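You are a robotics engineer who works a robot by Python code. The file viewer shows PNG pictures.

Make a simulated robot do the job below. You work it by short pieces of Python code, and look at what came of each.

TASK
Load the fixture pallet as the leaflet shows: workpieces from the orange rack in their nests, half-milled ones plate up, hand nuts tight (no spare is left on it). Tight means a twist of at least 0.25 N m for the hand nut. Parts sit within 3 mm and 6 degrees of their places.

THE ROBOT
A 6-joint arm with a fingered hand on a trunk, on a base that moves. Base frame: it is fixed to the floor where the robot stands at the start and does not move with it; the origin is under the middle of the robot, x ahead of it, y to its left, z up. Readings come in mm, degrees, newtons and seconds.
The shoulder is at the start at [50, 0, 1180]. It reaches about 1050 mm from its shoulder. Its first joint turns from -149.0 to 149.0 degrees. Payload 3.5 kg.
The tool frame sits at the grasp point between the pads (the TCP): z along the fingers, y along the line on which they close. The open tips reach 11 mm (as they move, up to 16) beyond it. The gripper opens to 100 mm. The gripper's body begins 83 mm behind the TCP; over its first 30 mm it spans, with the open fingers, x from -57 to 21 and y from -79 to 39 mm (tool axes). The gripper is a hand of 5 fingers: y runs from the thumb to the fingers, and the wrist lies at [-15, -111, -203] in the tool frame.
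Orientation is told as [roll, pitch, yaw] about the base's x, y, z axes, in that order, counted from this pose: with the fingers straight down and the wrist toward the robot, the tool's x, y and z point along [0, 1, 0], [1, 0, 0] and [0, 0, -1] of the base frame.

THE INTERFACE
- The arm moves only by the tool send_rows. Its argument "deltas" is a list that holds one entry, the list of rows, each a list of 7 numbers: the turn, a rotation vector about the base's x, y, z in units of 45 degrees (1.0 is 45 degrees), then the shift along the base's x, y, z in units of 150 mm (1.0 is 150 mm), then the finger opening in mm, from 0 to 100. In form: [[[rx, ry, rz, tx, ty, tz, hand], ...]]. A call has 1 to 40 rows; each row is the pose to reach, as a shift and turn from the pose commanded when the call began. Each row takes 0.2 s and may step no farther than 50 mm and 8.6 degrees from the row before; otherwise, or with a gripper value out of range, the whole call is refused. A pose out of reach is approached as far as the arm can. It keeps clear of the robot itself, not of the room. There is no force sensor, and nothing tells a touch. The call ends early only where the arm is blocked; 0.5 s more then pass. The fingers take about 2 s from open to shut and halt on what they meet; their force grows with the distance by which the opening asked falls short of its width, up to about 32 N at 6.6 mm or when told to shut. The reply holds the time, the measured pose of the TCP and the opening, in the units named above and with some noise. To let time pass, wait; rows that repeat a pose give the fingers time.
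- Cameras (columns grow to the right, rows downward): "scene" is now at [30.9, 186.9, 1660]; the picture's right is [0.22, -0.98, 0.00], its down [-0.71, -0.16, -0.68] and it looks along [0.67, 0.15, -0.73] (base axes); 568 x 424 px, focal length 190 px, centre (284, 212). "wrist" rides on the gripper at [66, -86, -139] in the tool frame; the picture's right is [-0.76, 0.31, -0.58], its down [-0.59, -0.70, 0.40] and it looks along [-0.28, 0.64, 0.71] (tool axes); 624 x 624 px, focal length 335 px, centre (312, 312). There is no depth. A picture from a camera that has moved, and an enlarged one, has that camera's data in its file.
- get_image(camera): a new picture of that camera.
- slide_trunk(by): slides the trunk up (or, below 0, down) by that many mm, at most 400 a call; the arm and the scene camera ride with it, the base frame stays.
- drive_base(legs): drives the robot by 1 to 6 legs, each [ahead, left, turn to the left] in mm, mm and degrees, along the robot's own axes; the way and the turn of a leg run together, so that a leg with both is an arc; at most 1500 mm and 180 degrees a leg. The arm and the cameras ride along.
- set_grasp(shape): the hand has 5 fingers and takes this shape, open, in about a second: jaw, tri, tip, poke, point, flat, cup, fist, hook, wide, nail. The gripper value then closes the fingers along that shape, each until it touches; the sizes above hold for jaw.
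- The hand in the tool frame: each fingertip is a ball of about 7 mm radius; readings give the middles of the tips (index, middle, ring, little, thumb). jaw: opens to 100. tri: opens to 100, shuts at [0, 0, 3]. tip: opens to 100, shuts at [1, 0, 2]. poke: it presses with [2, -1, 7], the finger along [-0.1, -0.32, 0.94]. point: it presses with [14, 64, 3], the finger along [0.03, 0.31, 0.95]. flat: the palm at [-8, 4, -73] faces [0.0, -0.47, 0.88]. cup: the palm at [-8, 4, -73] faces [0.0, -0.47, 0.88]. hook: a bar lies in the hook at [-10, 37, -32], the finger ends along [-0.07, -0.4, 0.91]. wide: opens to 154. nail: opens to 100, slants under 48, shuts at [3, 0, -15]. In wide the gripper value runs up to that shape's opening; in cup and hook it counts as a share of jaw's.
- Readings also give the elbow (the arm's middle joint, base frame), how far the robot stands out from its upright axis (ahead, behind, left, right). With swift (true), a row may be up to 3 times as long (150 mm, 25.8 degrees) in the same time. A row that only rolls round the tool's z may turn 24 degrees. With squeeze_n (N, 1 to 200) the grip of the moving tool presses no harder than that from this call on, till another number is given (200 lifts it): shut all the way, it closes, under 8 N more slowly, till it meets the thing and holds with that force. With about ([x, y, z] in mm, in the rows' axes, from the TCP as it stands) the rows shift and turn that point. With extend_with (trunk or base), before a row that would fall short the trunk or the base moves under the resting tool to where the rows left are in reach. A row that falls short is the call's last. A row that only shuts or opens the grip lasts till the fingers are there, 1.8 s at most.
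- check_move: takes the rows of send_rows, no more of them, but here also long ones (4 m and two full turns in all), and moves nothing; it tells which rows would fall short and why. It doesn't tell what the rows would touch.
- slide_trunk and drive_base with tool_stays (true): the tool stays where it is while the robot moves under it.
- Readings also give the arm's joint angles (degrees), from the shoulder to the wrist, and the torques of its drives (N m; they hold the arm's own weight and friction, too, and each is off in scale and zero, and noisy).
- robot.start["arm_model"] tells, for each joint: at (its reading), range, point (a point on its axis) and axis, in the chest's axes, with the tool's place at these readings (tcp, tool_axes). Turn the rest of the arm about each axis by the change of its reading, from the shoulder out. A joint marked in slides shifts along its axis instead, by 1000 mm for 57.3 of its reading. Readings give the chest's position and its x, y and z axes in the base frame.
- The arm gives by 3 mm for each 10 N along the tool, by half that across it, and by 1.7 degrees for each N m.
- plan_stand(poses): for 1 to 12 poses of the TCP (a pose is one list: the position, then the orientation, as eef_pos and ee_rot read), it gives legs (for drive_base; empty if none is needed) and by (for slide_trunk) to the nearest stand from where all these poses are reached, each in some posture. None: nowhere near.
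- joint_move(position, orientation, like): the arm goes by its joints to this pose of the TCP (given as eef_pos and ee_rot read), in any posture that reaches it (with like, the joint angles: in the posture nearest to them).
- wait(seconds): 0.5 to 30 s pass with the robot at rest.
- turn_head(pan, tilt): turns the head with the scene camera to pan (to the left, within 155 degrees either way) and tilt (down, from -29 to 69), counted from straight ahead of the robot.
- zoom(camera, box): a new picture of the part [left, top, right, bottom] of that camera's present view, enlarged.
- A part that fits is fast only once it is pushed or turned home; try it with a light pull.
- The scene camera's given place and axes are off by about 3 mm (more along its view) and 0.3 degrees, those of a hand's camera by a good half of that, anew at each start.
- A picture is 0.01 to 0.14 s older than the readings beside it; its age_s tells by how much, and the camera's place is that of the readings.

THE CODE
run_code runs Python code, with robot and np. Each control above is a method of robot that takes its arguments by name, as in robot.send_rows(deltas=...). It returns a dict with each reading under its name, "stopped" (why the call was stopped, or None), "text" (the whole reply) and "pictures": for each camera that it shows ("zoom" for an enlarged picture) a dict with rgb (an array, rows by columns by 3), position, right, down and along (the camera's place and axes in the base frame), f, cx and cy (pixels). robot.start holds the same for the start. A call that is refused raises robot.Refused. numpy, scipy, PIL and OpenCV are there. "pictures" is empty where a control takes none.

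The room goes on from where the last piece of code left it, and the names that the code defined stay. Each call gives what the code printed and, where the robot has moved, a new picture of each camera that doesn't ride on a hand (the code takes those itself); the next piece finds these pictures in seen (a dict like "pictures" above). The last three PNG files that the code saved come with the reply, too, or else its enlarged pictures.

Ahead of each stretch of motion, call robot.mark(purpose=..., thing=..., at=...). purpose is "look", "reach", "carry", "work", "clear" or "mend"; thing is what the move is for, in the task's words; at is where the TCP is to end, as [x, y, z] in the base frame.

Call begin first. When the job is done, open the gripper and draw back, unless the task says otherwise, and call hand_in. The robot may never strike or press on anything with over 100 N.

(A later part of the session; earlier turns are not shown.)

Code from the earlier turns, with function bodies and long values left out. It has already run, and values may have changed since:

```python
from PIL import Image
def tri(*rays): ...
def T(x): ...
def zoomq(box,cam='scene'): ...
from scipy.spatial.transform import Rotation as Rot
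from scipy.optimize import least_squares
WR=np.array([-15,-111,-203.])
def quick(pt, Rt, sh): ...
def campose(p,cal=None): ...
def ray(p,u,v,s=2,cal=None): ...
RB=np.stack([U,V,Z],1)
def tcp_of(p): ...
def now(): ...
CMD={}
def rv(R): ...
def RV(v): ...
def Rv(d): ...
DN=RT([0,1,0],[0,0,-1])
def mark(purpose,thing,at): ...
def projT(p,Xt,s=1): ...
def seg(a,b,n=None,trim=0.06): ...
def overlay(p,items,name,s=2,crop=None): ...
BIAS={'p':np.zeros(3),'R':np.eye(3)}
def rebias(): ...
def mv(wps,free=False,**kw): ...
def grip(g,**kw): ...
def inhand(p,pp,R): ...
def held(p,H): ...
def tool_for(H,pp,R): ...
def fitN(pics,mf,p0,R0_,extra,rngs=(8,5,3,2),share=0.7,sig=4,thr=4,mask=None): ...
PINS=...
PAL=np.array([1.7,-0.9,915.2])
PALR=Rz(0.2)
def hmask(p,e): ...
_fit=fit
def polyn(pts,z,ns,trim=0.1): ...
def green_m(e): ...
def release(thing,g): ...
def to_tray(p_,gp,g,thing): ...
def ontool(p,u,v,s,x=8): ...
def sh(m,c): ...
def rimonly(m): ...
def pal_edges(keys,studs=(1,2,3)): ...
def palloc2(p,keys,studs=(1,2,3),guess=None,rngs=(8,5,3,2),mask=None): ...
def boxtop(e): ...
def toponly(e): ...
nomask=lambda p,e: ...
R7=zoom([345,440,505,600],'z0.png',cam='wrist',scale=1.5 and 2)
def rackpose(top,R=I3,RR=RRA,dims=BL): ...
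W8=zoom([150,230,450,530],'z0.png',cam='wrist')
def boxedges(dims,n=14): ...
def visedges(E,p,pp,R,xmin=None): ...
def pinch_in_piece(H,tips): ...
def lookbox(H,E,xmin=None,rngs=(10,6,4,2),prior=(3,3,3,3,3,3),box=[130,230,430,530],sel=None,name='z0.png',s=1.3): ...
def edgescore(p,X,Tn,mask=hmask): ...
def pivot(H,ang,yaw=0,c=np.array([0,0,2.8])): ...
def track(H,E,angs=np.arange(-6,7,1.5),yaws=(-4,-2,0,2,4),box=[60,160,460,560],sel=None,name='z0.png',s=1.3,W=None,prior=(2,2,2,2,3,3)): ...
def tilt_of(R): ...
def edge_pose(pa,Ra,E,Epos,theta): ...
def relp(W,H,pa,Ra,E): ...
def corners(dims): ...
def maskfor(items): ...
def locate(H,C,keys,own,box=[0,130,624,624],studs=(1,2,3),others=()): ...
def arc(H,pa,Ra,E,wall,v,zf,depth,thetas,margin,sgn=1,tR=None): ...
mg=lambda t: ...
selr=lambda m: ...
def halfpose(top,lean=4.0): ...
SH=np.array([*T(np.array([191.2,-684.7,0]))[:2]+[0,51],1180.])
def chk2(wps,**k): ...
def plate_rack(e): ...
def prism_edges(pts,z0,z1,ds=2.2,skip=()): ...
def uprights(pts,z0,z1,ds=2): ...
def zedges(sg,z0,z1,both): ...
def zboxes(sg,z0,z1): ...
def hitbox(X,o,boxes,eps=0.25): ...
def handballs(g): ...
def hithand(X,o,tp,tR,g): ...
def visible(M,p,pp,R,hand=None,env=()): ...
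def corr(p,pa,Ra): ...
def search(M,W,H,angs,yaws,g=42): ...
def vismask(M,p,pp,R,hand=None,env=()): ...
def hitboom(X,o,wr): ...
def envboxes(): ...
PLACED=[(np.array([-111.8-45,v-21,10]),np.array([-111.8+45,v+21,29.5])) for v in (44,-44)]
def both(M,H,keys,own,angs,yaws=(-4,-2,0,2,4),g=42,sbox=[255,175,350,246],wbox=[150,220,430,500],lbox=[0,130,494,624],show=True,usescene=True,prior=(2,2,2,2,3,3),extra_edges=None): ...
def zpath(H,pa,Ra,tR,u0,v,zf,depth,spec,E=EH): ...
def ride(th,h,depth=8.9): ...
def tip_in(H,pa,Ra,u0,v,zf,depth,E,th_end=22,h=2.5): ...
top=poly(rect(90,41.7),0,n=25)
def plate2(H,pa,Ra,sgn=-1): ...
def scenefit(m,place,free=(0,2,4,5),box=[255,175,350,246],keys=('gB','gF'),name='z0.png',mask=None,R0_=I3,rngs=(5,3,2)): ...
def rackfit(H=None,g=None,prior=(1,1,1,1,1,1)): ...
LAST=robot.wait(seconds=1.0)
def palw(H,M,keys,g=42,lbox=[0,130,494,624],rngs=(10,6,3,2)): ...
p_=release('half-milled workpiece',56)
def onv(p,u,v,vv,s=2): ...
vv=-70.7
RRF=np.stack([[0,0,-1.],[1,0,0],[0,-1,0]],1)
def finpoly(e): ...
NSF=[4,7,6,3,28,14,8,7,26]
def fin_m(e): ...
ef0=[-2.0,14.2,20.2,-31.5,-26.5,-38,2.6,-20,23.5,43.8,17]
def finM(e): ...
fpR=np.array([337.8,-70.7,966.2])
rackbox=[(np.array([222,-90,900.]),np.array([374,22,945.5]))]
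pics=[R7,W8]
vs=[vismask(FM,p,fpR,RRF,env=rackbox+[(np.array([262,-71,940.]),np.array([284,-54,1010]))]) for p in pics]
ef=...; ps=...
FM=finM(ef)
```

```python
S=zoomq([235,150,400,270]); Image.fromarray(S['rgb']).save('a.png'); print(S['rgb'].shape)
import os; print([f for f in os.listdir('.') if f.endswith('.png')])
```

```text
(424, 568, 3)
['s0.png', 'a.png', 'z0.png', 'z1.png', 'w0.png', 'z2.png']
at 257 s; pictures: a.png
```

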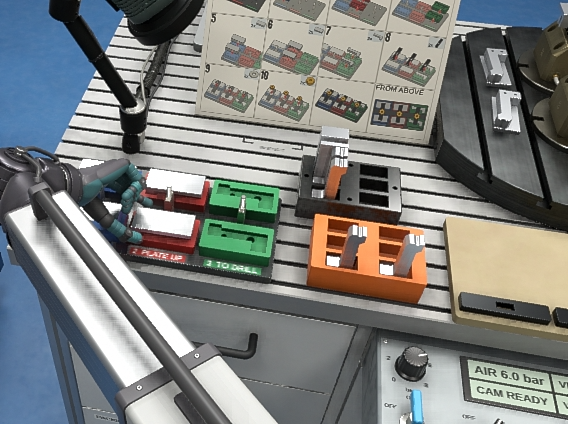

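```python
A_=zoomq([288,145,366,195]); Image.fromarray(A_['rgb']).resize((1136,848),Image.LANCZOS).save('a.png')
A_=zoomq([290,200,370,245]); Image.fromarray(A_['rgb']).resize((1136,848),Image.LANCZOS).save('z1.png')
```

```text
at 257 s; pictures: a.png, z1.png
```

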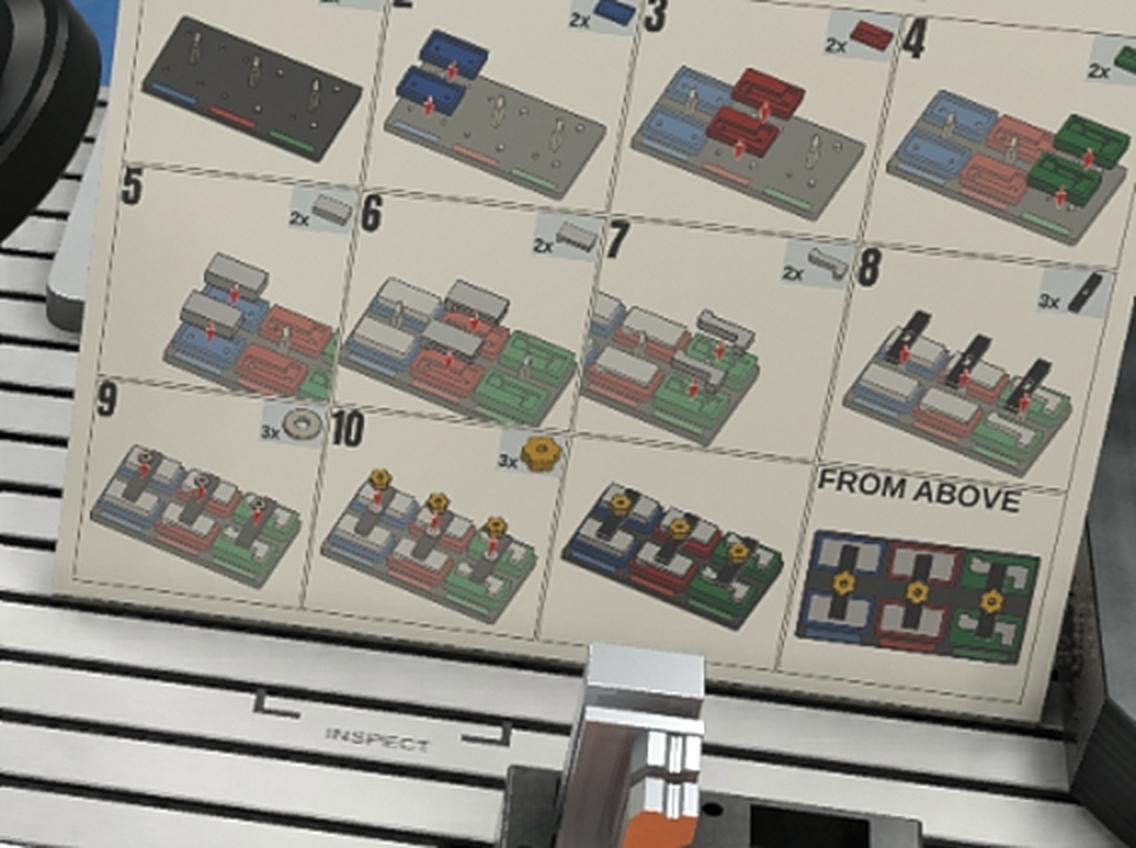

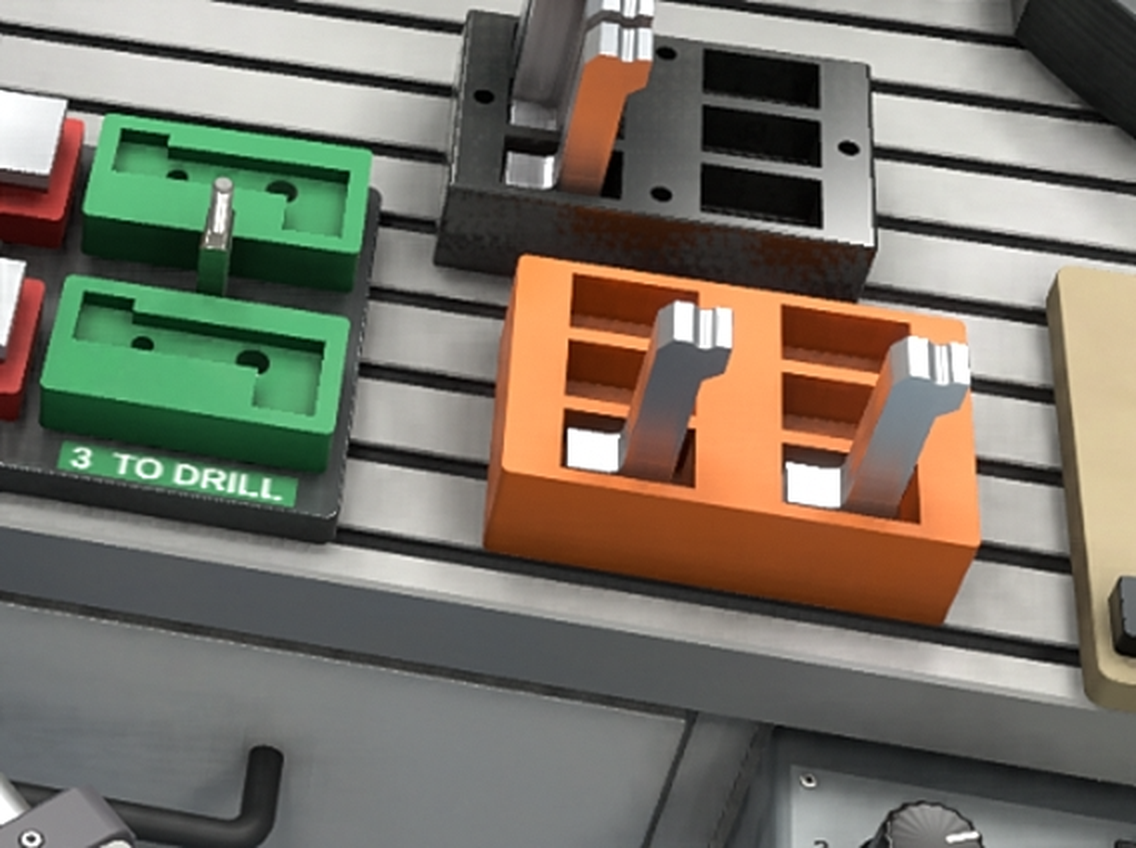

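```python
gR=RRF@Rv(-55)@DN
PL=np.array([264.4,-71,966.1]); PRt=np.array([338.45,-71.2,966.3])
def fin_grasp(P,R,X=-7.,Z=-4.5,lean=55):
    tR=R@Rv(-lean)@DN; c=P+R@np.array([X,6.0,Z]); return c-tR@np.array([0.5,0,3.0]),tR
g0,_=fin_grasp(PL,RRF); pre=g0-gR[:,2]*55
print(g0,pre,quick(g0,gR,SH),quick(pre,gR,SH),quick(g0+[0,0,50],gR,SH))
from scipy.spatial.transform import Slerp
def mid(Ra,Rb,f): return RV(rv(Rb@Ra.T)*f)@Ra
Rn=BIAS['R']@CMD['R']
wps=[(p_+[-2,0,25],None,56,25),(p_+[0,0,75],None,56),([130,-85,1055],mid(Rn,gR,.55),45),(pre+[-15,-8,18],gR,38),(pre,gR,38,25)]
print([quick(np.array(w[0],float),w[1] if w[1] is not None else Rn,SH) for w in wps])
print(chk2([(np.array(w[0],float)-BIAS['p'],)+w[1:] for w in wps]))
```

```text
[270.4  -68.63 975.27] [ 270.4  -100.18 1020.32] (np.float64(516.9858588308642), np.float64(84.77892776147596), np.float64(74.1241443498444)) (np.float64(485.5013111716908), np.float64(89.7649455206112), np.float64(78.4241043093183)) (np.float64(514.8493632773526), np.float64(90.32884074241784), np.float64(77.81628247000234))
[(np.float64(736.8019730161656), np.float64(85.40710369059337), np.float64(86.51704146305381)), (np.float64(733.0934373590104), np.float64(89.29660264198529), np.float64(88.57682699121165)), (np.float64(584.5812897082842), np.float64(93.59882547239299), np.float64(88.97927547142778)), (np.float64(484.32177283049197), np.float64(91.89413781106231), np.float64(81.33615060898008)), (np.float64(485.5013111716908), np.float64(89.7649455206112), np.float64(78.4241043093183))]
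(20, 'every row is in reach')
at 257 s; pictures: scene
```

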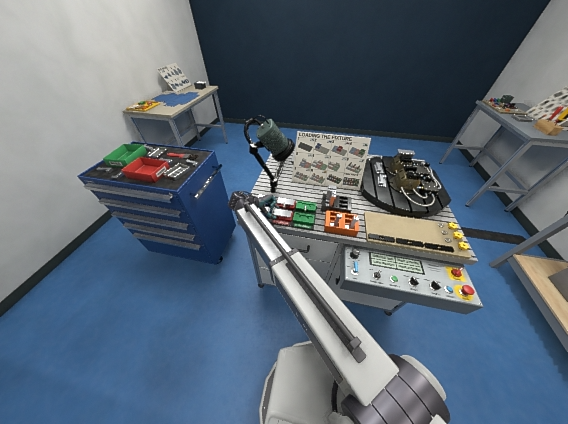

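```python
mv(wps[:2],ease=False)
mark('reach','finished workpiece in the orange rack',g0)
mv(wps[2:])
print(scenefit(top,[0,-43.8,29.9],name='z1.png'))
def rackfit(P,R,box=[100,150,500,550],name='z0.png',rngs=(10,6,4,2),prior=(4,4,4,2,2,2)):
    W=zoomq(box,'wrist'); o=T(campose(W)[0])
    X=FM['m'][:,:3]@R.T+P; v=vismask(FM,W,P,R)&(X[:,2]>948)
    pp,R2,_=_fit(W,FM['m'],P,R,rngs=rngs,prior=prior,mask=lambda p,e:v&hmask(p,e))
    print('piece',pp,np.degrees(rv(R2@RRF.T)))
    overlay(W,[(FM['m'][v],pp,R2)],name,s=1.4); return W,pp,R2
W,pp,R=rackfit(PL,RRF)
```

```text
at [ -31.78  -44.61 1021.11] miss [-0.67 -0.32  1.23] rot miss [ 0.08  0.1  -0.  ] gap 54.1 q [-44.5, 89.4, 0.0, 14.5, -56.4, -88.2, 28.7] t 257.9
at [ 268.78 -101.29 1021.16] miss [-1.62 -1.11  0.84] rot miss [0.31 0.38 0.24] gap 36.9 q [-22.4, 89.9, 0.0, 0.3, -48.0, -78.2, 129.5] t 261.8
off [ 0.63 -0.    0.44] rot [0.   0.32 0.55]
[ 0.63 -0.    0.44]
fit [265.64 -71.87 966.72] rot [ 0.89 -1.3   0.16] extra [] inl 106/255 med 0.21
piece [265.64 -71.87 966.72] [ 0.89 -1.3   0.16]
at 262 s; pictures: scene, z1.png, z0.png
```

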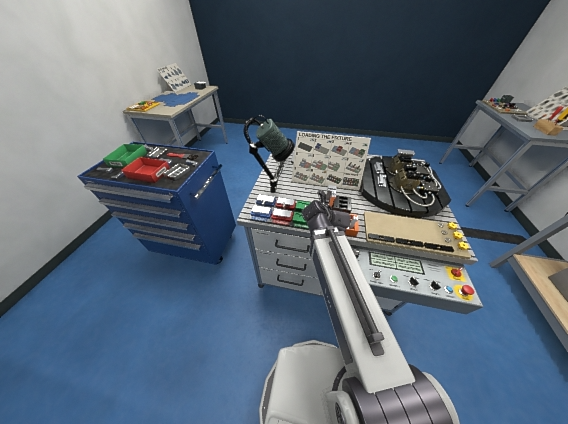

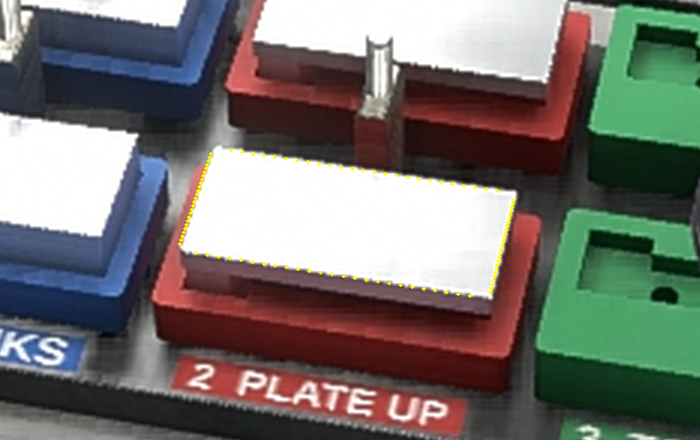

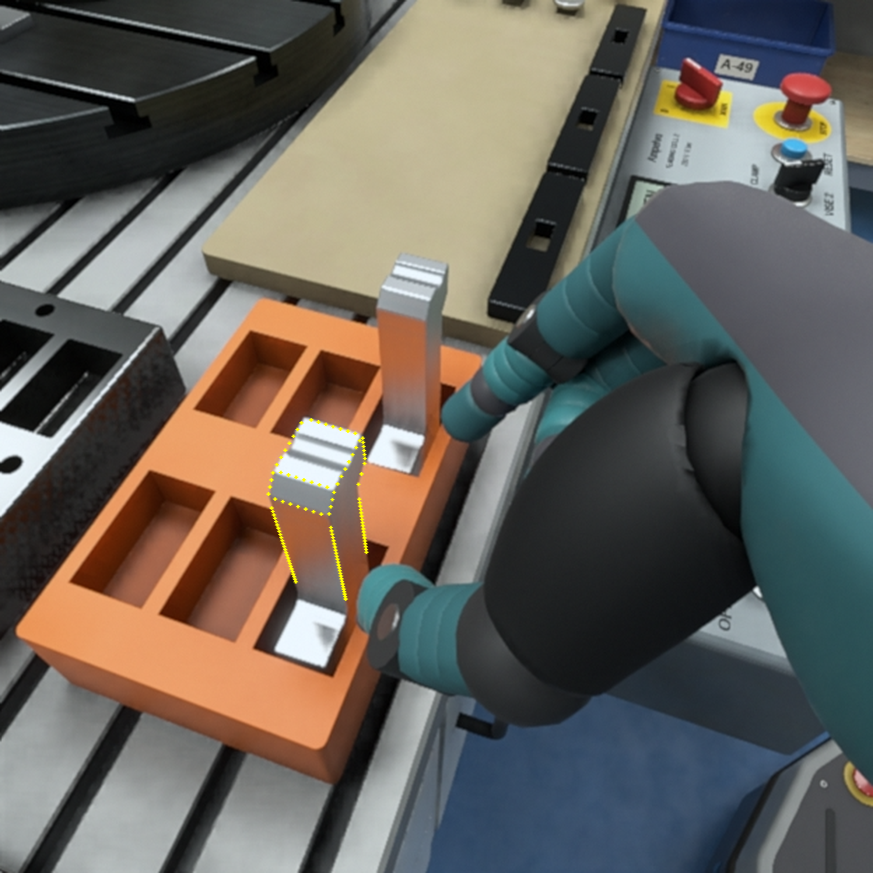

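```python
def rackfit(P,R,box,name='z0.png',rngs=(10,6,4,2),prior=(3,3,2,.5,.5,.5),free=(0,1,2,3,4,5)):
    W=zoomq(box,'wrist'); o=T(campose(W)[0])
    X=FM['m'][:,:3]@R.T+P; v=vismask(FM,W,P,R)&(X[:,2]>941.5)
    pp,R2,_=_fit(W,FM['m'],P,R,rngs=rngs,prior=prior,free=free,mask=lambda p,e:v&hmask(p,e))
    print('piece',pp,np.degrees(rv(R2@RRF.T)))
    overlay(W,[(FM['m'][v],pp,R2)],name,s=1.4); return W,pp,R2
W,pp,R=rackfit(pp,RRF,[190,235,420,465],rngs=(8,5,3,2))
W2,pp2,R2=rackfit(PRt+(pp-PL),RRF,[250,195,450,395],rngs=(8,5,3,2),name='z1.png')
print(now()[0],tcp_of(W)[0],LAST['fingertips'])
```

```text
fit [265.01 -72.27 965.55] rot [-0.29  0.56  0.25] extra [] inl 113/255 med 0.26
piece [265.01 -72.27 965.55] [-0.29  0.56  0.25]
fit [339.55 -71.48 963.27] rot [-0.83  1.96 -0.04] extra [] inl 119/255 med 0.23
piece [339.55 -71.48 963.27] [-0.83  1.96 -0.04]
[ 268.78 -101.29 1021.16] [ 268.78 -101.29 1021.16] [[-0.3, 26.7, 4.1], [-7.6, -11.8, -31.7], [-22.7, -17.4, -41.6], [-33.1, -16.4, -49.0], [-0.4, -27.4, 3.1]]
at 262 s; pictures: z0.png, z1.png
```

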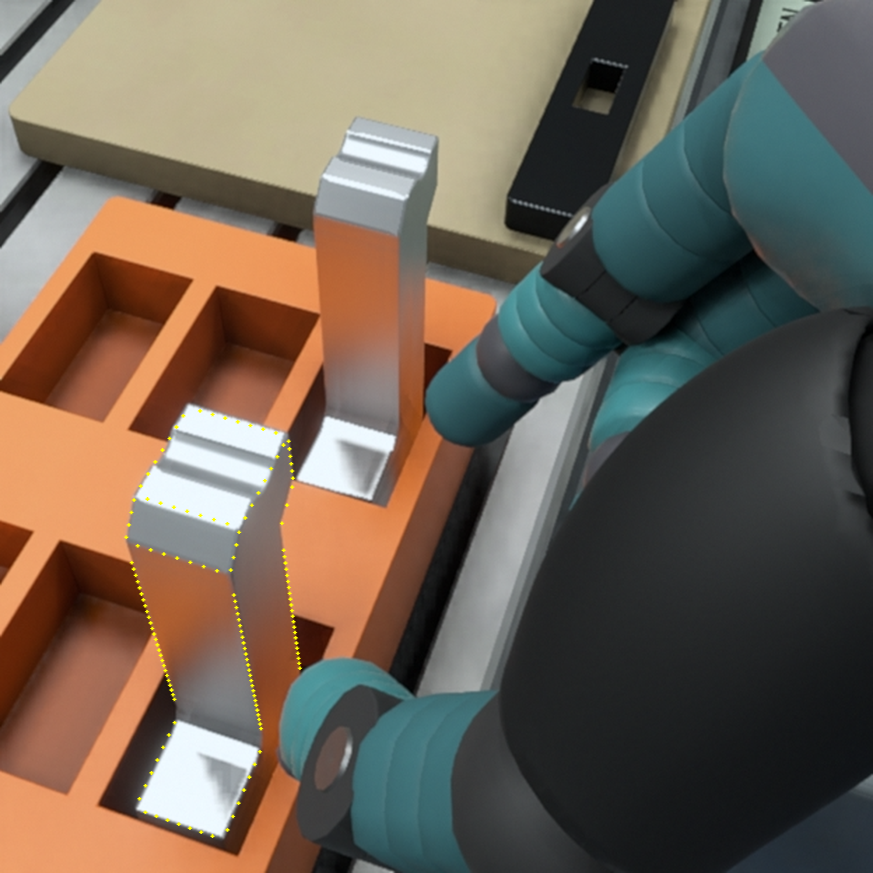

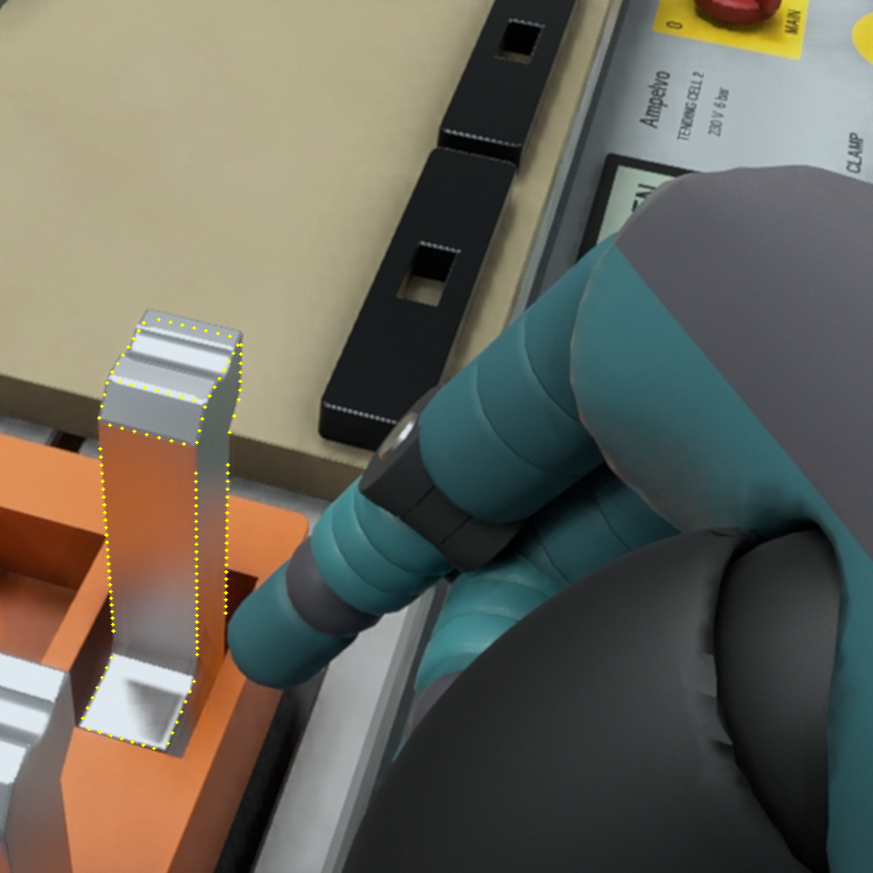

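```python
rebias()
g0,tR=fin_grasp(pp,RRF,Z=-5.5)
mv([(g0-tR[:,2]*18,tR,34,22),(g0,tR,32,12)])
grip(0); robot.wait(seconds=1.0)
W,pp1,R1=rackfit(pp,RRF,[170,200,430,460],rngs=(8,5,3,2),prior=(3,3,3,2,2,2))
H=inhand(W,pp1,R1); print('pinch',*pinch_in_piece(H,LAST['fingertips']),LAST['finger_gap'])
```

```text
at [272.35 -70.48 973.02] miss [ 1.34 -1.59 -1.7 ] rot miss [-0.14 -0.07 -0.23] gap 31.1 q [-20.9, 84.7, 0.0, 2.2, -49.0, -74.4, 132.4] t 263.6
grip gap 10.8 tips [[0.8, 14.2, 2.5], [-7.8, -15.0, -39.8], [-23.2, -18.9, -48.3], [-31.3, -16.3, -57.7], [-0.2, -11.7, 2.0]] at [272.2  -70.36 972.91] t 265.5
fit [268.64 -72.99 962.93] rot [-0.29 -5.83  1.04] extra [] inl 48/255 med 0.68
piece [268.64 -72.99 962.93] [-0.29 -5.83  1.04]
pinch [-6.56 18.69 -4.27] [-9.   -7.11 -3.73] 10.8
at 267 s; pictures: scene, z0.png
```

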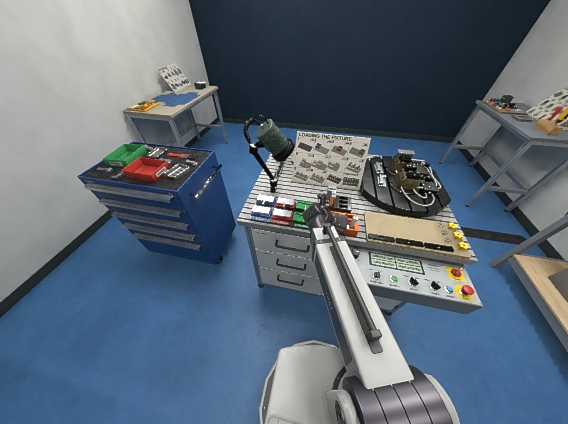

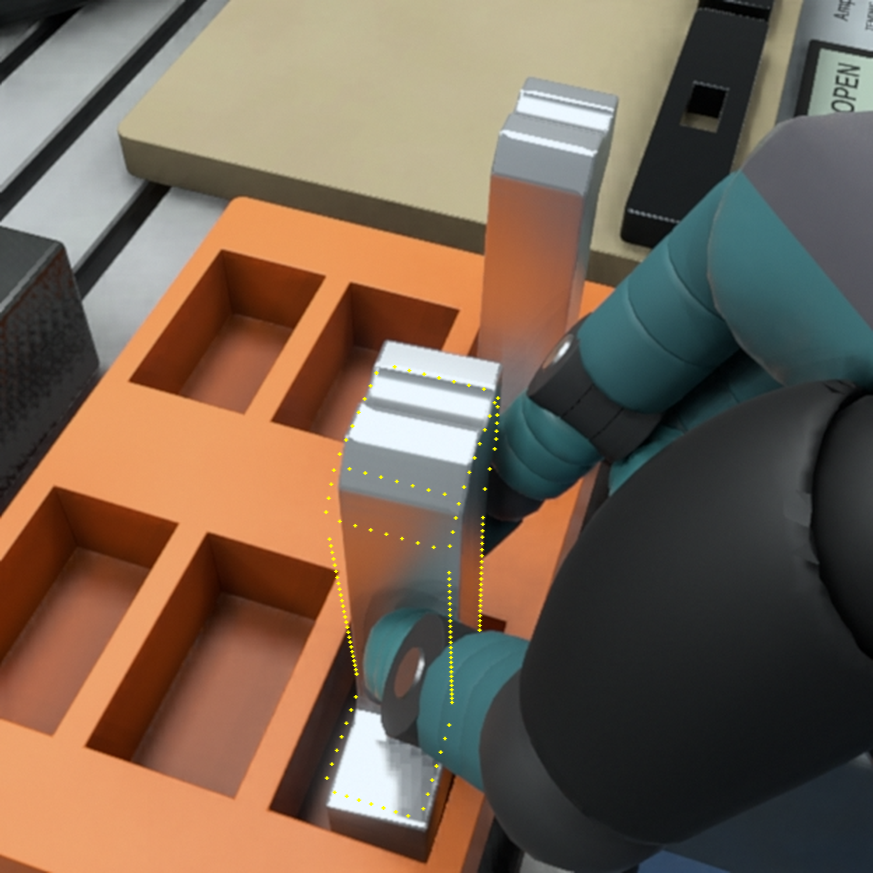

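```python
def gsearch(M,W,P,R,c,rots,shifts,sel=None,top=6):
    out=[]
    for r_ in rots:
        Q=RV(np.radians(r_)); R2=Q@R; P2=c+Q@(P-c)
        v=vismask(M,W,P2,R2); m=M['m'][v]
        if sel is not None: m=m[sel(m)]
        for s_ in shifts:
            out.append((edgescore(W,m[:,:3]@R2.T+P2+s_,m[:,3:]@R2.T),r_,s_,P2+s_,R2))
    out.sort(key=lambda x:-x[0]); return out[:top]
import itertools,time
t0=time.time()
c=g0+tR[:,2]*3
res=gsearch(FM,W,pp,RRF,c,[np.array(x,float) for x in itertools.product((-4,0,4),(-3,0,3,6,9),(-5,0,5))],[np.array(x,float) for x in itertools.product((0,2,4),(-2,0,2),(-2,0,2))])
for r_ in res: print(r_[:3])
print(time.time()-t0)
W,pp1,R1=rackfit(res[0][3],res[0][4],[170,200,430,460],rngs=(6,4,3,2),prior=(3,3,3,3,3,3))
H=inhand(W,pp1,R1); print('pinch',*pinch_in_piece(H,LAST['fingertips']),LAST['finger_gap'])
```

```text
(np.float64(24.358031949527504), array([0., 0., 5.]), array([ 4.,  0., -2.]))
(np.float64(22.846871497568557), array([4., 0., 5.]), array([ 4.,  2., -2.]))
(np.float64(22.26669883179715), array([0., 0., 5.]), array([4., 0., 0.]))
(np.float64(21.877130525135755), array([ 0., -3.,  5.]), array([4., 0., 0.]))
(np.float64(21.48561499499698), array([-4.,  9.,  5.]), array([ 2., -2., -2.]))
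(np.float64(21.428278216763154), array([4., 0., 5.]), array([2., 2., 0.]))
1.2320833206176758
fit [269.78 -73.45 965.16] rot [-0.29 -1.68 -1.07] extra [] inl 84/255 med 0.29
piece [269.78 -73.45 965.16] [-0.36 -1.67  3.93]
pinch [-5.7 17.2 -3.9] [-6.27 -8.71 -4.67] 10.8
at 267 s; pictures: z0.png
```

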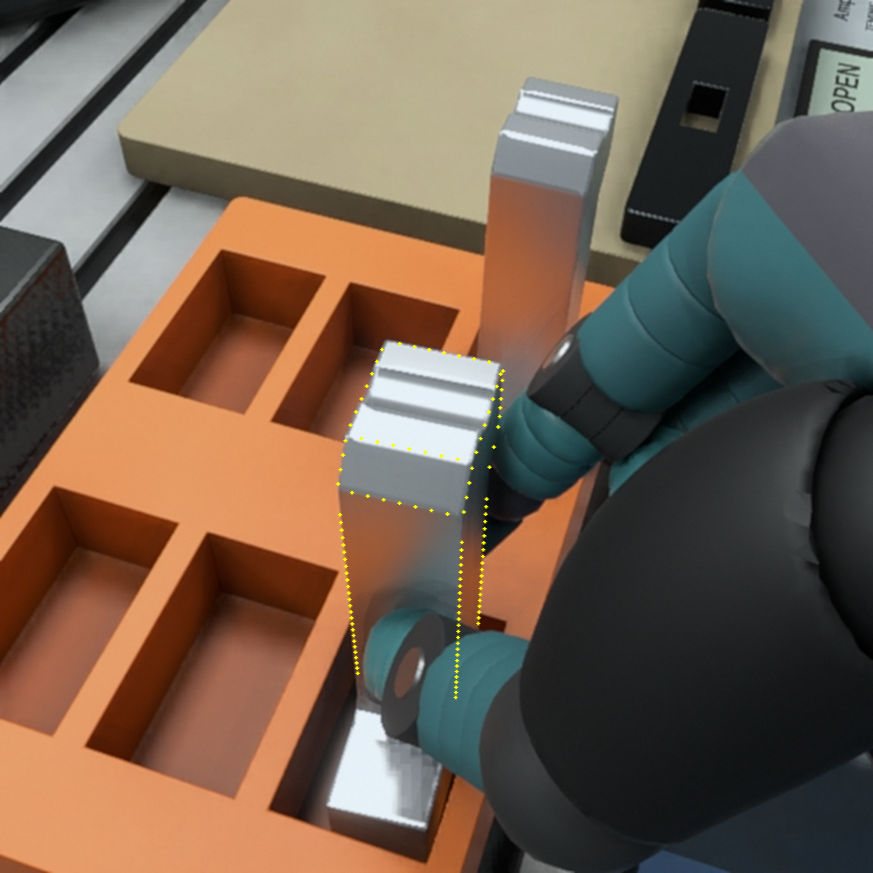

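```python
rebias()
H0=(H[0]-np.array([0,1.7,0]),H[1])
pl=np.array([111.75,44.5,29.4])
def hover_fin(H,place,h,tilt=5):
    return tool_for(H,PAL+PALR@(place+[0,0,h]),PALR@Rv(tilt))
th,tRh=hover_fin(H0,pl,24); print(th,np.degrees(rv(tRh@DN.T)),quick(th,tRh,SH))
t_=CMD['p']+BIAS['p']; Rn=BIAS['R']@CMD['R']
wps=[(t_+[0,0,15],None,0,12),(t_+[0,0,55],None,0,25),([205,-45,1042],mid(Rn,tRh,.5),0),([120,25,1022],tRh,0),(th+[0,0,18],tRh,0,25),(th,tRh,0,15)]
print(chk2([(np.array(w[0],float)-BIAS['p'],)+w[1:] for w in wps],astep=6))
mark('carry','finished workpiece to the back green nest',th-[0,0,24])
mv(wps,astep=6)
W,H,pa,Ra=both(FM,H0,['gB','gF'],'gB',np.arange(-9,10,3),yaws=(-6,-3,0,3,6),g=14,wbox=[170,200,450,480]); os.remove('/tmp/_a.png')
EF=np.array([44.11,0,-17.05]); relp(W,H,pa,Ra,EF)
```

```text
[105.43  48.59 966.56] [  2.97 -49.76  -3.4 ] (np.float64(727.073966703401), np.float64(83.77437721669014), np.float64(76.48456334084905))
(26, 'every row is in reach')
at [105.3   49.68 967.55] miss [-0.13  1.09  0.98] rot miss [0.18 0.04 0.03] gap 10.4 q [-32.4, 83.8, 0.0, 14.2, -62.6, -76.0, 30.2] t 272.3
fit [114.89  45.37 965.46] rot [-0.67 -0.47 -1.71] extra [] inl 158/510 med 0.26
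search 0 6 pal [-1.06 -0.25  1.09] [-0.09 -0.9   0.02] n 383 [np.int64(190), np.int64(94)] shift by 2nd view [ 0.28 -0.94  0.27]
pinch [-6.71 18.05 -4.22] [-5.55 -7.31 -3.27] lean [ -0.4  -54.73   2.3 ]
edge at [155.43  44.99  28.7 ] centre [113.35  45.87  50.26] rot(zyx) [-3.4   6.09  5.43]
at 272 s; pictures: scene, z0.png
```

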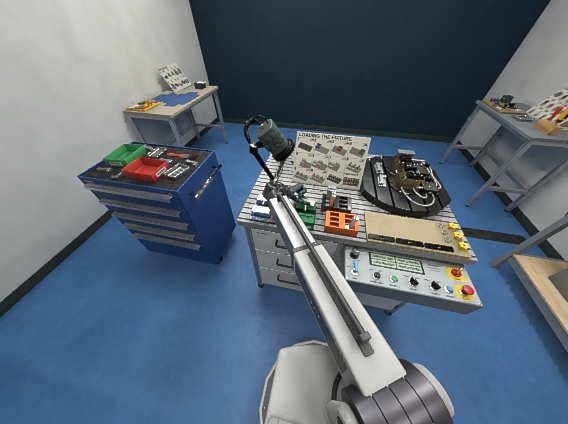

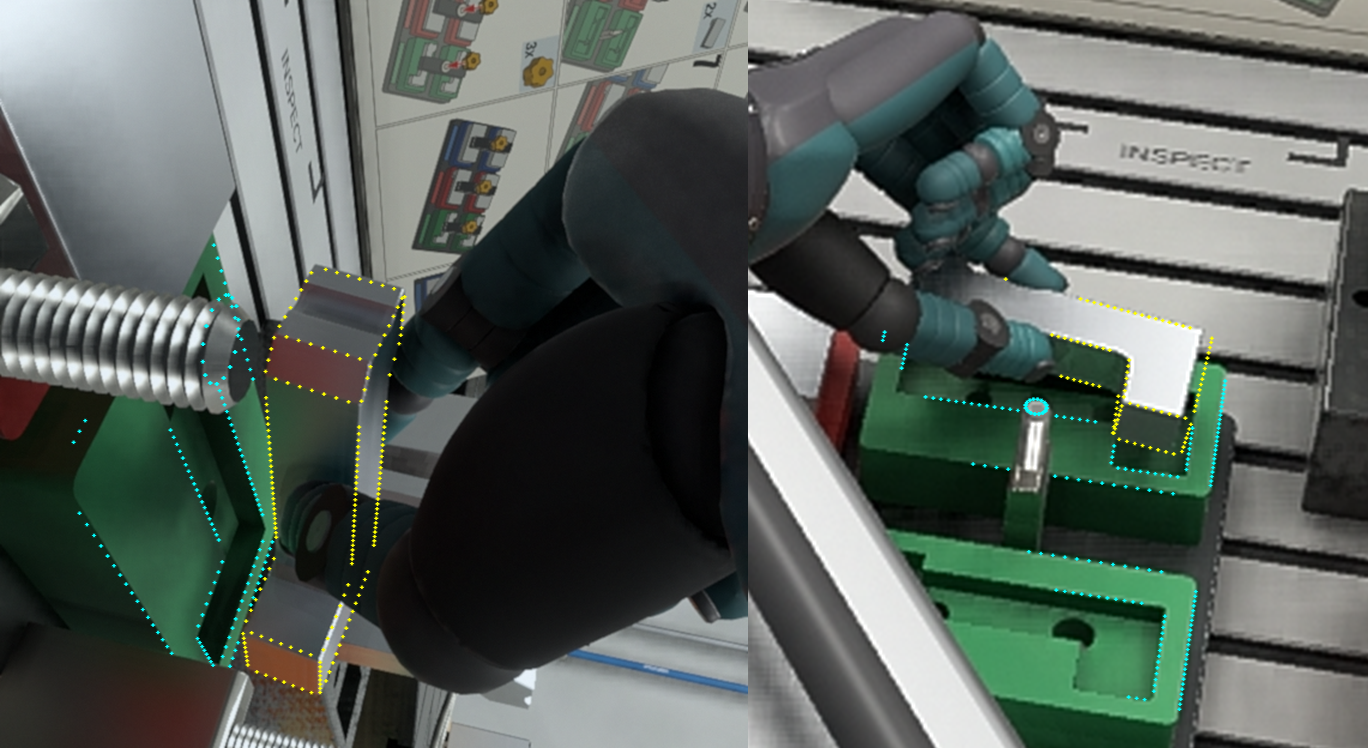

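```python
Wl=zoomq([100,240,400,540],'wrist'); Image.fromarray(Wl['rgb']).resize((1100,1100),Image.LANCZOS).save('a.png')
S=zoomq([290,190,330,220]); Image.fromarray(S['rgb']).resize((1136,848),Image.LANCZOS).save('z1.png')
print(T(campose(Wl)[0]), PINS)
```

```text
[ -46.17  -34.65 1000.72] {'pbBL': (-143.8, 44, 4.2, 2.85), 'pbBR': (-79.8, 44, 4.2, 2.85), 'pbFL': (-143.8, -44, 4.2, 2.85), 'pbFR': (-79.8, -44, 4.2, 2.85), 'prBL': (-32, 38.13, 4.2, 2.85), 'prBR': (31.9, 38.13, 4.2, 4.7), 'prFL': (-32, -49.87, 4.2, 2.85), 'prFR': (31.9, -49.87, 4.2, 4.7), 'pgBL': (91.7, 50.480000000000004, 4.2, 2.85), 'pgBR': (131.70000000000002, 50.480000000000004, 4.2, 4.7), 'pgFL': (91.7, -37.519999999999996, 4.2, 2.85), 'pgFR': (131.70000000000002, -37.519999999999996, 4.2, 4.7), 'st1': (-111.8, 0, 62.9, 3), 'st2': (0.0, 0, 62.9, 3), 'st3': (111.8, 0, 62.9, 3)}
at 272 s; pictures: a.png, z1.png
```

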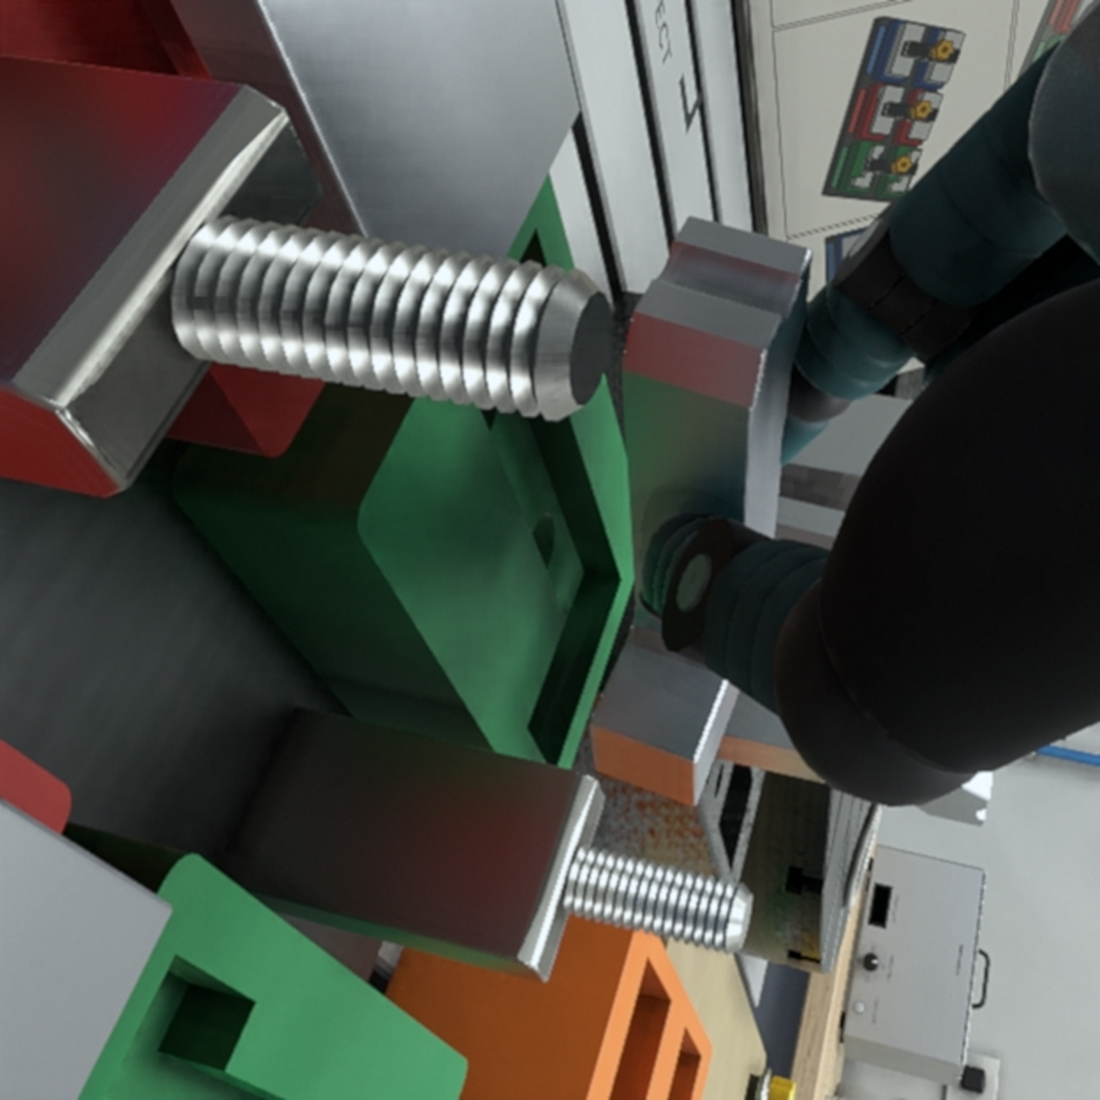

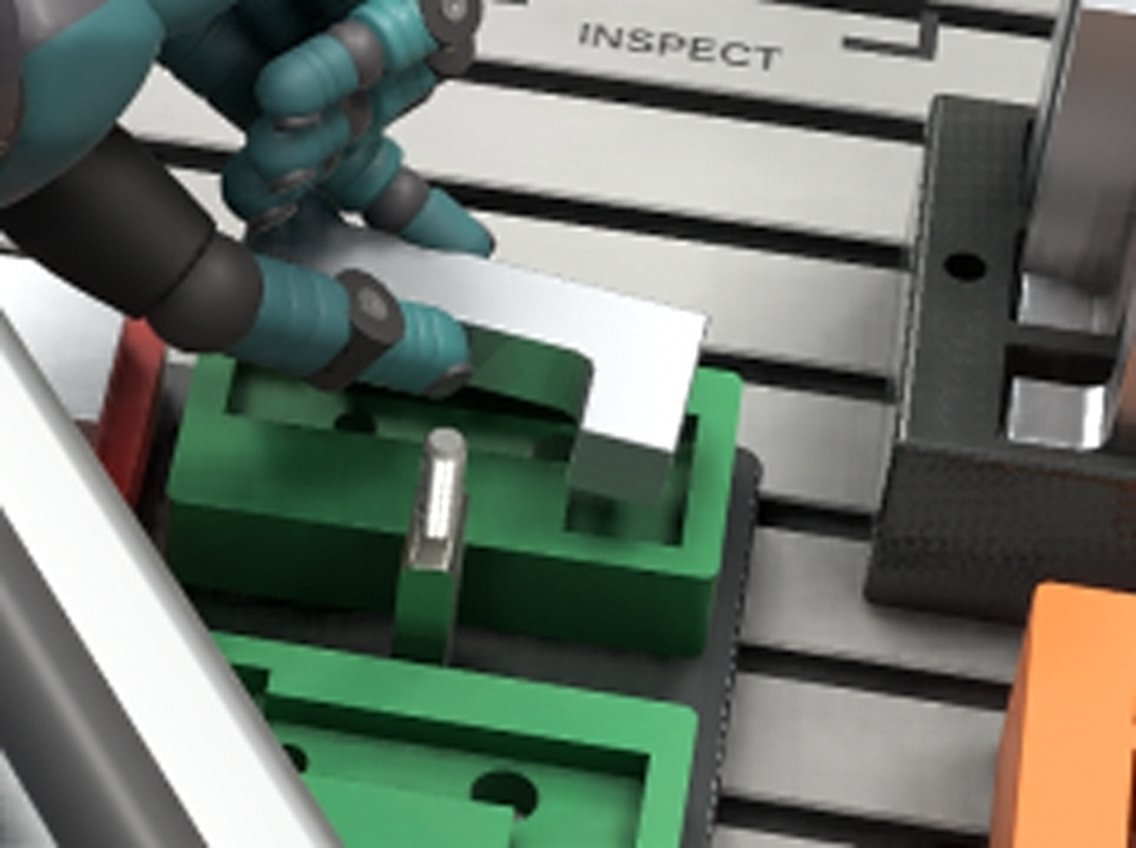

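```python
def finpoly2(e):
    w1,w2,yf,xf,xs,xc,yc,yl,xl,L,th=ef
    Lr,xl,yl,xi=e
    return [(xc,w1),(-L,yc),(-L+0.5,yf),(xf,yf),(xs,w2),(Lr,w2),(Lr,yl),(xl,yl),(xi,w1)]
def fin_m2(e):
    P=finpoly2(e); th=ef[-1]
    return np.vstack([polyn(P,0,NSF),polyn(P,-th,NSF)]+[seg((*P[i],0),(*P[i],-th),7,.12) for i in (0,1,2,3,5,6,7)])
def finM2(e):
    w1,w2,yf,xf,xs,xc,yc,yl,xl,L,th=ef; Lr,xl,yl,xi=e; A=lambda *a:np.array(a,float)
    return {'m':fin_m2(e),'b':[(A(xc,w1,-th),A(Lr,w2,0)),(A(-L+.5,yc,-th),A(xf,yf,0)),(A(xl,yl,-th),A(Lr,w2,0)),(A(-41,0.5,-th),A(-29,17,0))],'C':np.array([(*q,z) for q in finpoly2(e) for z in (0,-th)])}
Wh=zoomq([130,230,400,500],'wrist'); t,tR=tcp_of(Wh); S=zoomq([275,180,345,232])
pp,R=held(W,H); env=envboxes(); pe=pal_edges(['gB','gF'])
def palvis(p,m,scene,pp,R,M,g=14):
    t,tR=now(); o=T(campose(p)[0]); X=m[:,:3]@PALR.T+PAL
    ok=~hitbox((X-pp)@R,R.T@(o-pp),M['b'],-2.5)&~hithand(X,o,t,tR,g)&~hitbox(X+[0,0,.6],o,envboxes(),0)
    return ok&~hitboom(X,o,t+tR@WR) if scene else ok
v1=palvis(Wh,pe,False,pp,R,FM)
pa,Ra,_=_fit(Wh,pe,PAL,PALR,rngs=(14,8,4,2),free=(0,1,2),mask=lambda p,e:v1&hmask(p,e))
pa,Ra,_=_fit(Wh,pe,pa,Ra,rngs=(3,2),prior=(3,3,3,.1,.1,.1),mask=lambda p,e:v1&hmask(p,e)); print(pa-PAL)
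v2=palvis(S,pe,True,pp,R,FM); ps_,Rs_,_=_fit(S,pe,PAL,PALR,free=(0,1),rngs=(5,3,2),mask=lambda p,e:v2)
Wc=corr(Wh,pa,Ra); Sc=corr(S,ps_,Rs_); Q=PALR@Ra.T; p1=PAL+Q@(pp-pa); R1=Q@R
e2=np.array([41.8,23.5,-20,22.5]); M2=finM2(e2)
mw=vismask(M2,Wc,p1,R1,env=env); ms=vismask(M2,Sc,p1,R1,hand=(t,tR,14),env=env)
p2,R2,e2=_fit([Wc,Sc],fin_m2,p1,R1,extra=e2,rngs=(7,5,3,2),mask=lambda p,e:(mw if p is Wc else ms)&hmask(p,e))
M2=finM2(e2); print(PALR.T@(p2-PAL),Rot.from_matrix(PALR.T@R2).as_euler('ZYX',degrees=True))
overlay(Wc,[(M2['m'][mw],p2,R2),(pe[v1],PAL,PALR)],'z0.png',s=1.8)
c=projT(Sc,p2,4); overlay(Sc,[(M2['m'][ms],p2,R2),(pe[v2],PAL,PALR)],'z1.png',s=4,crop=(int(c[0]-500),int(c[1]-300),int(c[0]+500),int(c[1]+400)))
```

```text
fit [  3.8    1.69 914.89] rot [0. 0. 0.] extra [] inl 61/494 med 0.61
fit [  3.95   1.68 914.81] rot [-0.01 -0.09 -0.01] extra [] inl 63/494 med 0.32
[ 2.25  2.58 -0.39]
fit [  1.57  -0.33 915.2 ] rot [0. 0. 0.] extra [] inl 178/494 med 0.23
fit [110.12  42.52 968.67] rot [-0.32  0.27  0.5 ] extra [ 45.61  27.53 -20.29  27.98] inl 167/510 med 0.37
[108.57  43.04  53.47] [-2.9   5.54  5.06]
at 272 s; pictures: z0.png, z1.png
```

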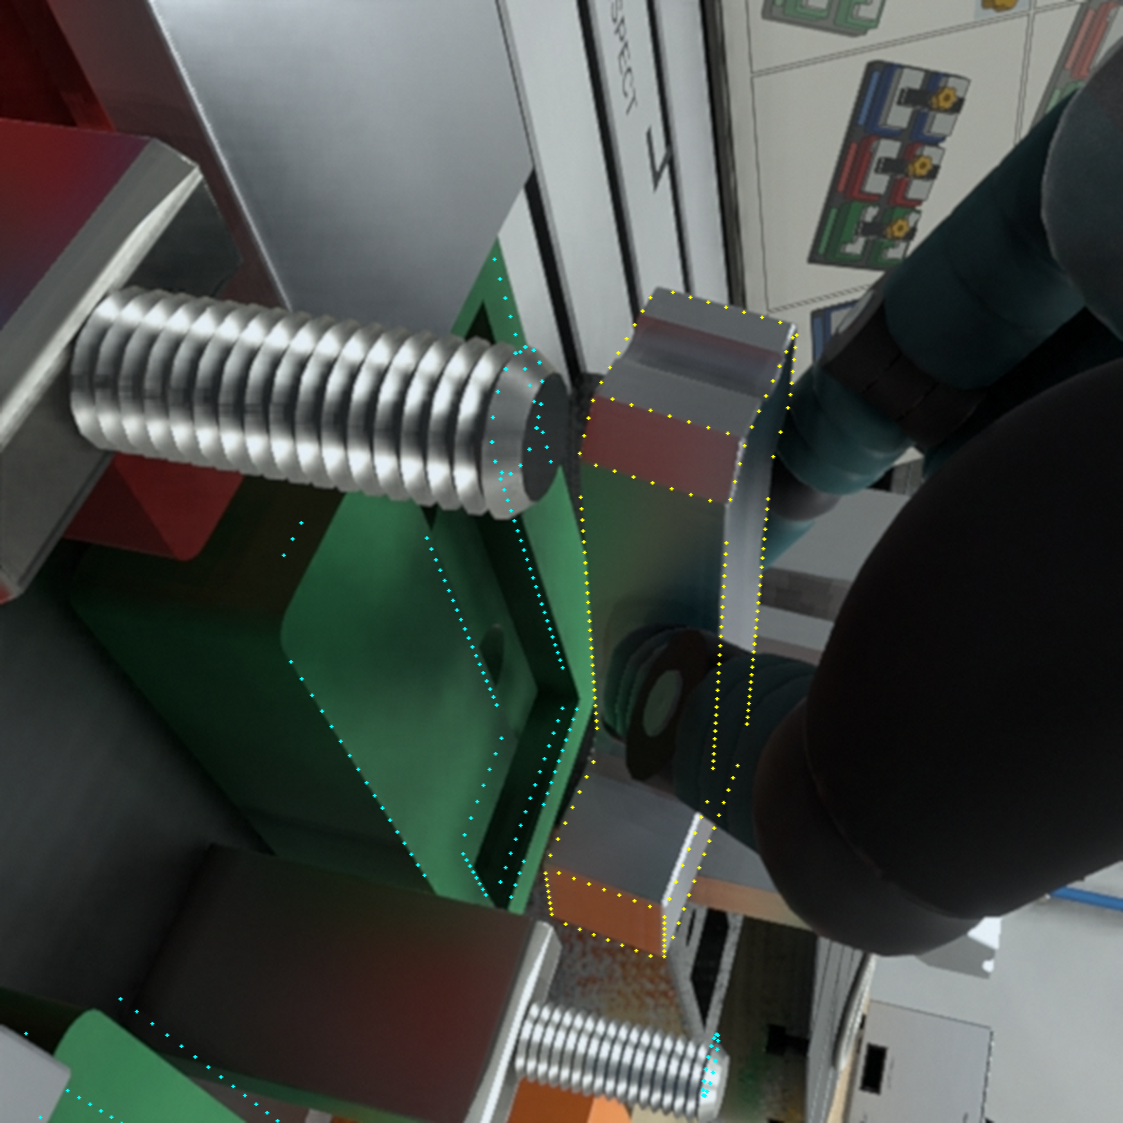

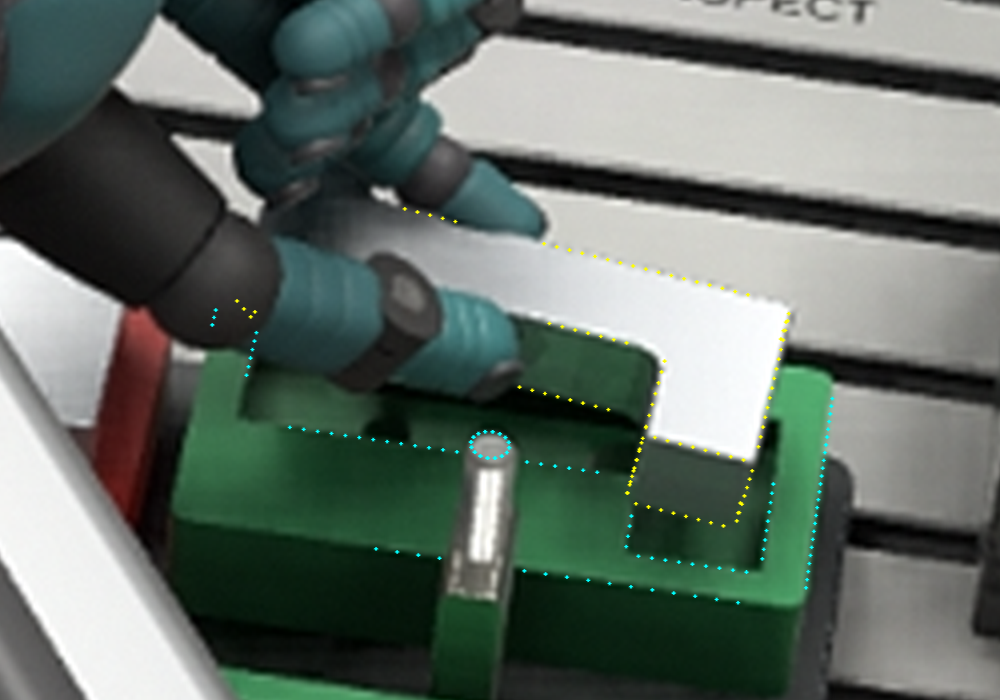

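```python
pts3=np.array([[0,0,62.9],[111.8,0,62.9],[156.38,59.3,19.5],[134.31,23.55,19.5],[67.12,65.3,19.5]])
uv=np.array([[547,437],[724,1083],[578,700],[463,850],[484,302]])/1.8
def pnp(W,pts3,uv,sr=.3):
    f=lambda x:np.concatenate([(projT(W,pts3@(RV(np.radians(x[3:]))@PALR).T+PAL+x[:3])-uv).ravel(),x[3:]/sr])
    s=least_squares(f,np.zeros(6)); print(s.x,s.fun[:-3].reshape(-1,2)); return PAL+s.x[:3],RV(np.radians(s.x[3:]))@PALR
pa,Ra=pnp(Wh,pts3,uv)
pa,Ra,_=_fit(Wh,pe,pa,Ra,rngs=(4,3,2),prior=(3,3,3,.2,.2,.2),mask=lambda p,e:v1&hmask(p,e)); print(pa-PAL,np.degrees(rv(Ra@PALR.T)))
Wc=corr(Wh,pa,Ra); Q=PALR@Ra.T; p1=PAL+Q@(pp-pa); R1=Q@R
e2=np.array([44.1,26,-20.2,26]); M2=finM2(e2)
mw=vismask(M2,Wc,p1,R1,env=env); ms=vismask(M2,Sc,p1,R1,hand=(t,tR,14),env=env)
pw,Rw,_=_fit(Wc,M2['m'],p1,R1,rngs=(7,5,3,2),mask=lambda p,e:mw&hmask(p,e))
p2,R2,e2=_fit([Wc,Sc],fin_m2,pw,Rw,extra=e2,rngs=(7,5,3,2),mask=lambda p,e:(mw if p is Wc else ms)&hmask(p,e))
M2=finM2(e2); print(PALR.T@(p2-PAL),Rot.from_matrix(PALR.T@R2).as_euler('ZYX',degrees=True))
overlay(Wc,[(M2['m'][mw],p2,R2),(pe[v1],PAL,PALR)],'z0.png',s=1.8)
c=projT(Sc,p2,4); overlay(Sc,[(M2['m'][ms],p2,R2),(pe[v2],PAL,PALR)],'z1.png',s=4,crop=(int(c[0]-500),int(c[1]-300),int(c[0]+500),int(c[1]+400)))
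```

```text
[ 3.2   2.53  1.05  0.38  0.04 -0.25] [[ 0.33  0.38]
 [-2.22 -1.73]
 [-0.18 -0.77]
 [ 2.97  4.43]
 [-0.85 -2.36]]
fit [  5.32   1.78 916.11] rot [ 0.05 -0.26 -0.26] extra [] inl 118/494 med 0.34
[3.62 2.68 0.91] [ 0.43 -0.22 -0.51]
fit [109.17  44.69 966.38] rot [0.26 0.36 1.23] extra [] inl 92/255 med 0.42
fit [109.51  44.72 966.29] rot [ 0.12 -0.02 -0.35] extra [ 46.22  27.79 -20.38  28.51] inl 176/510 med 0.36
[107.97  45.24  51.09] [-1.99  5.74  5.32]
at 272 s; pictures: z0.png, z1.png
```

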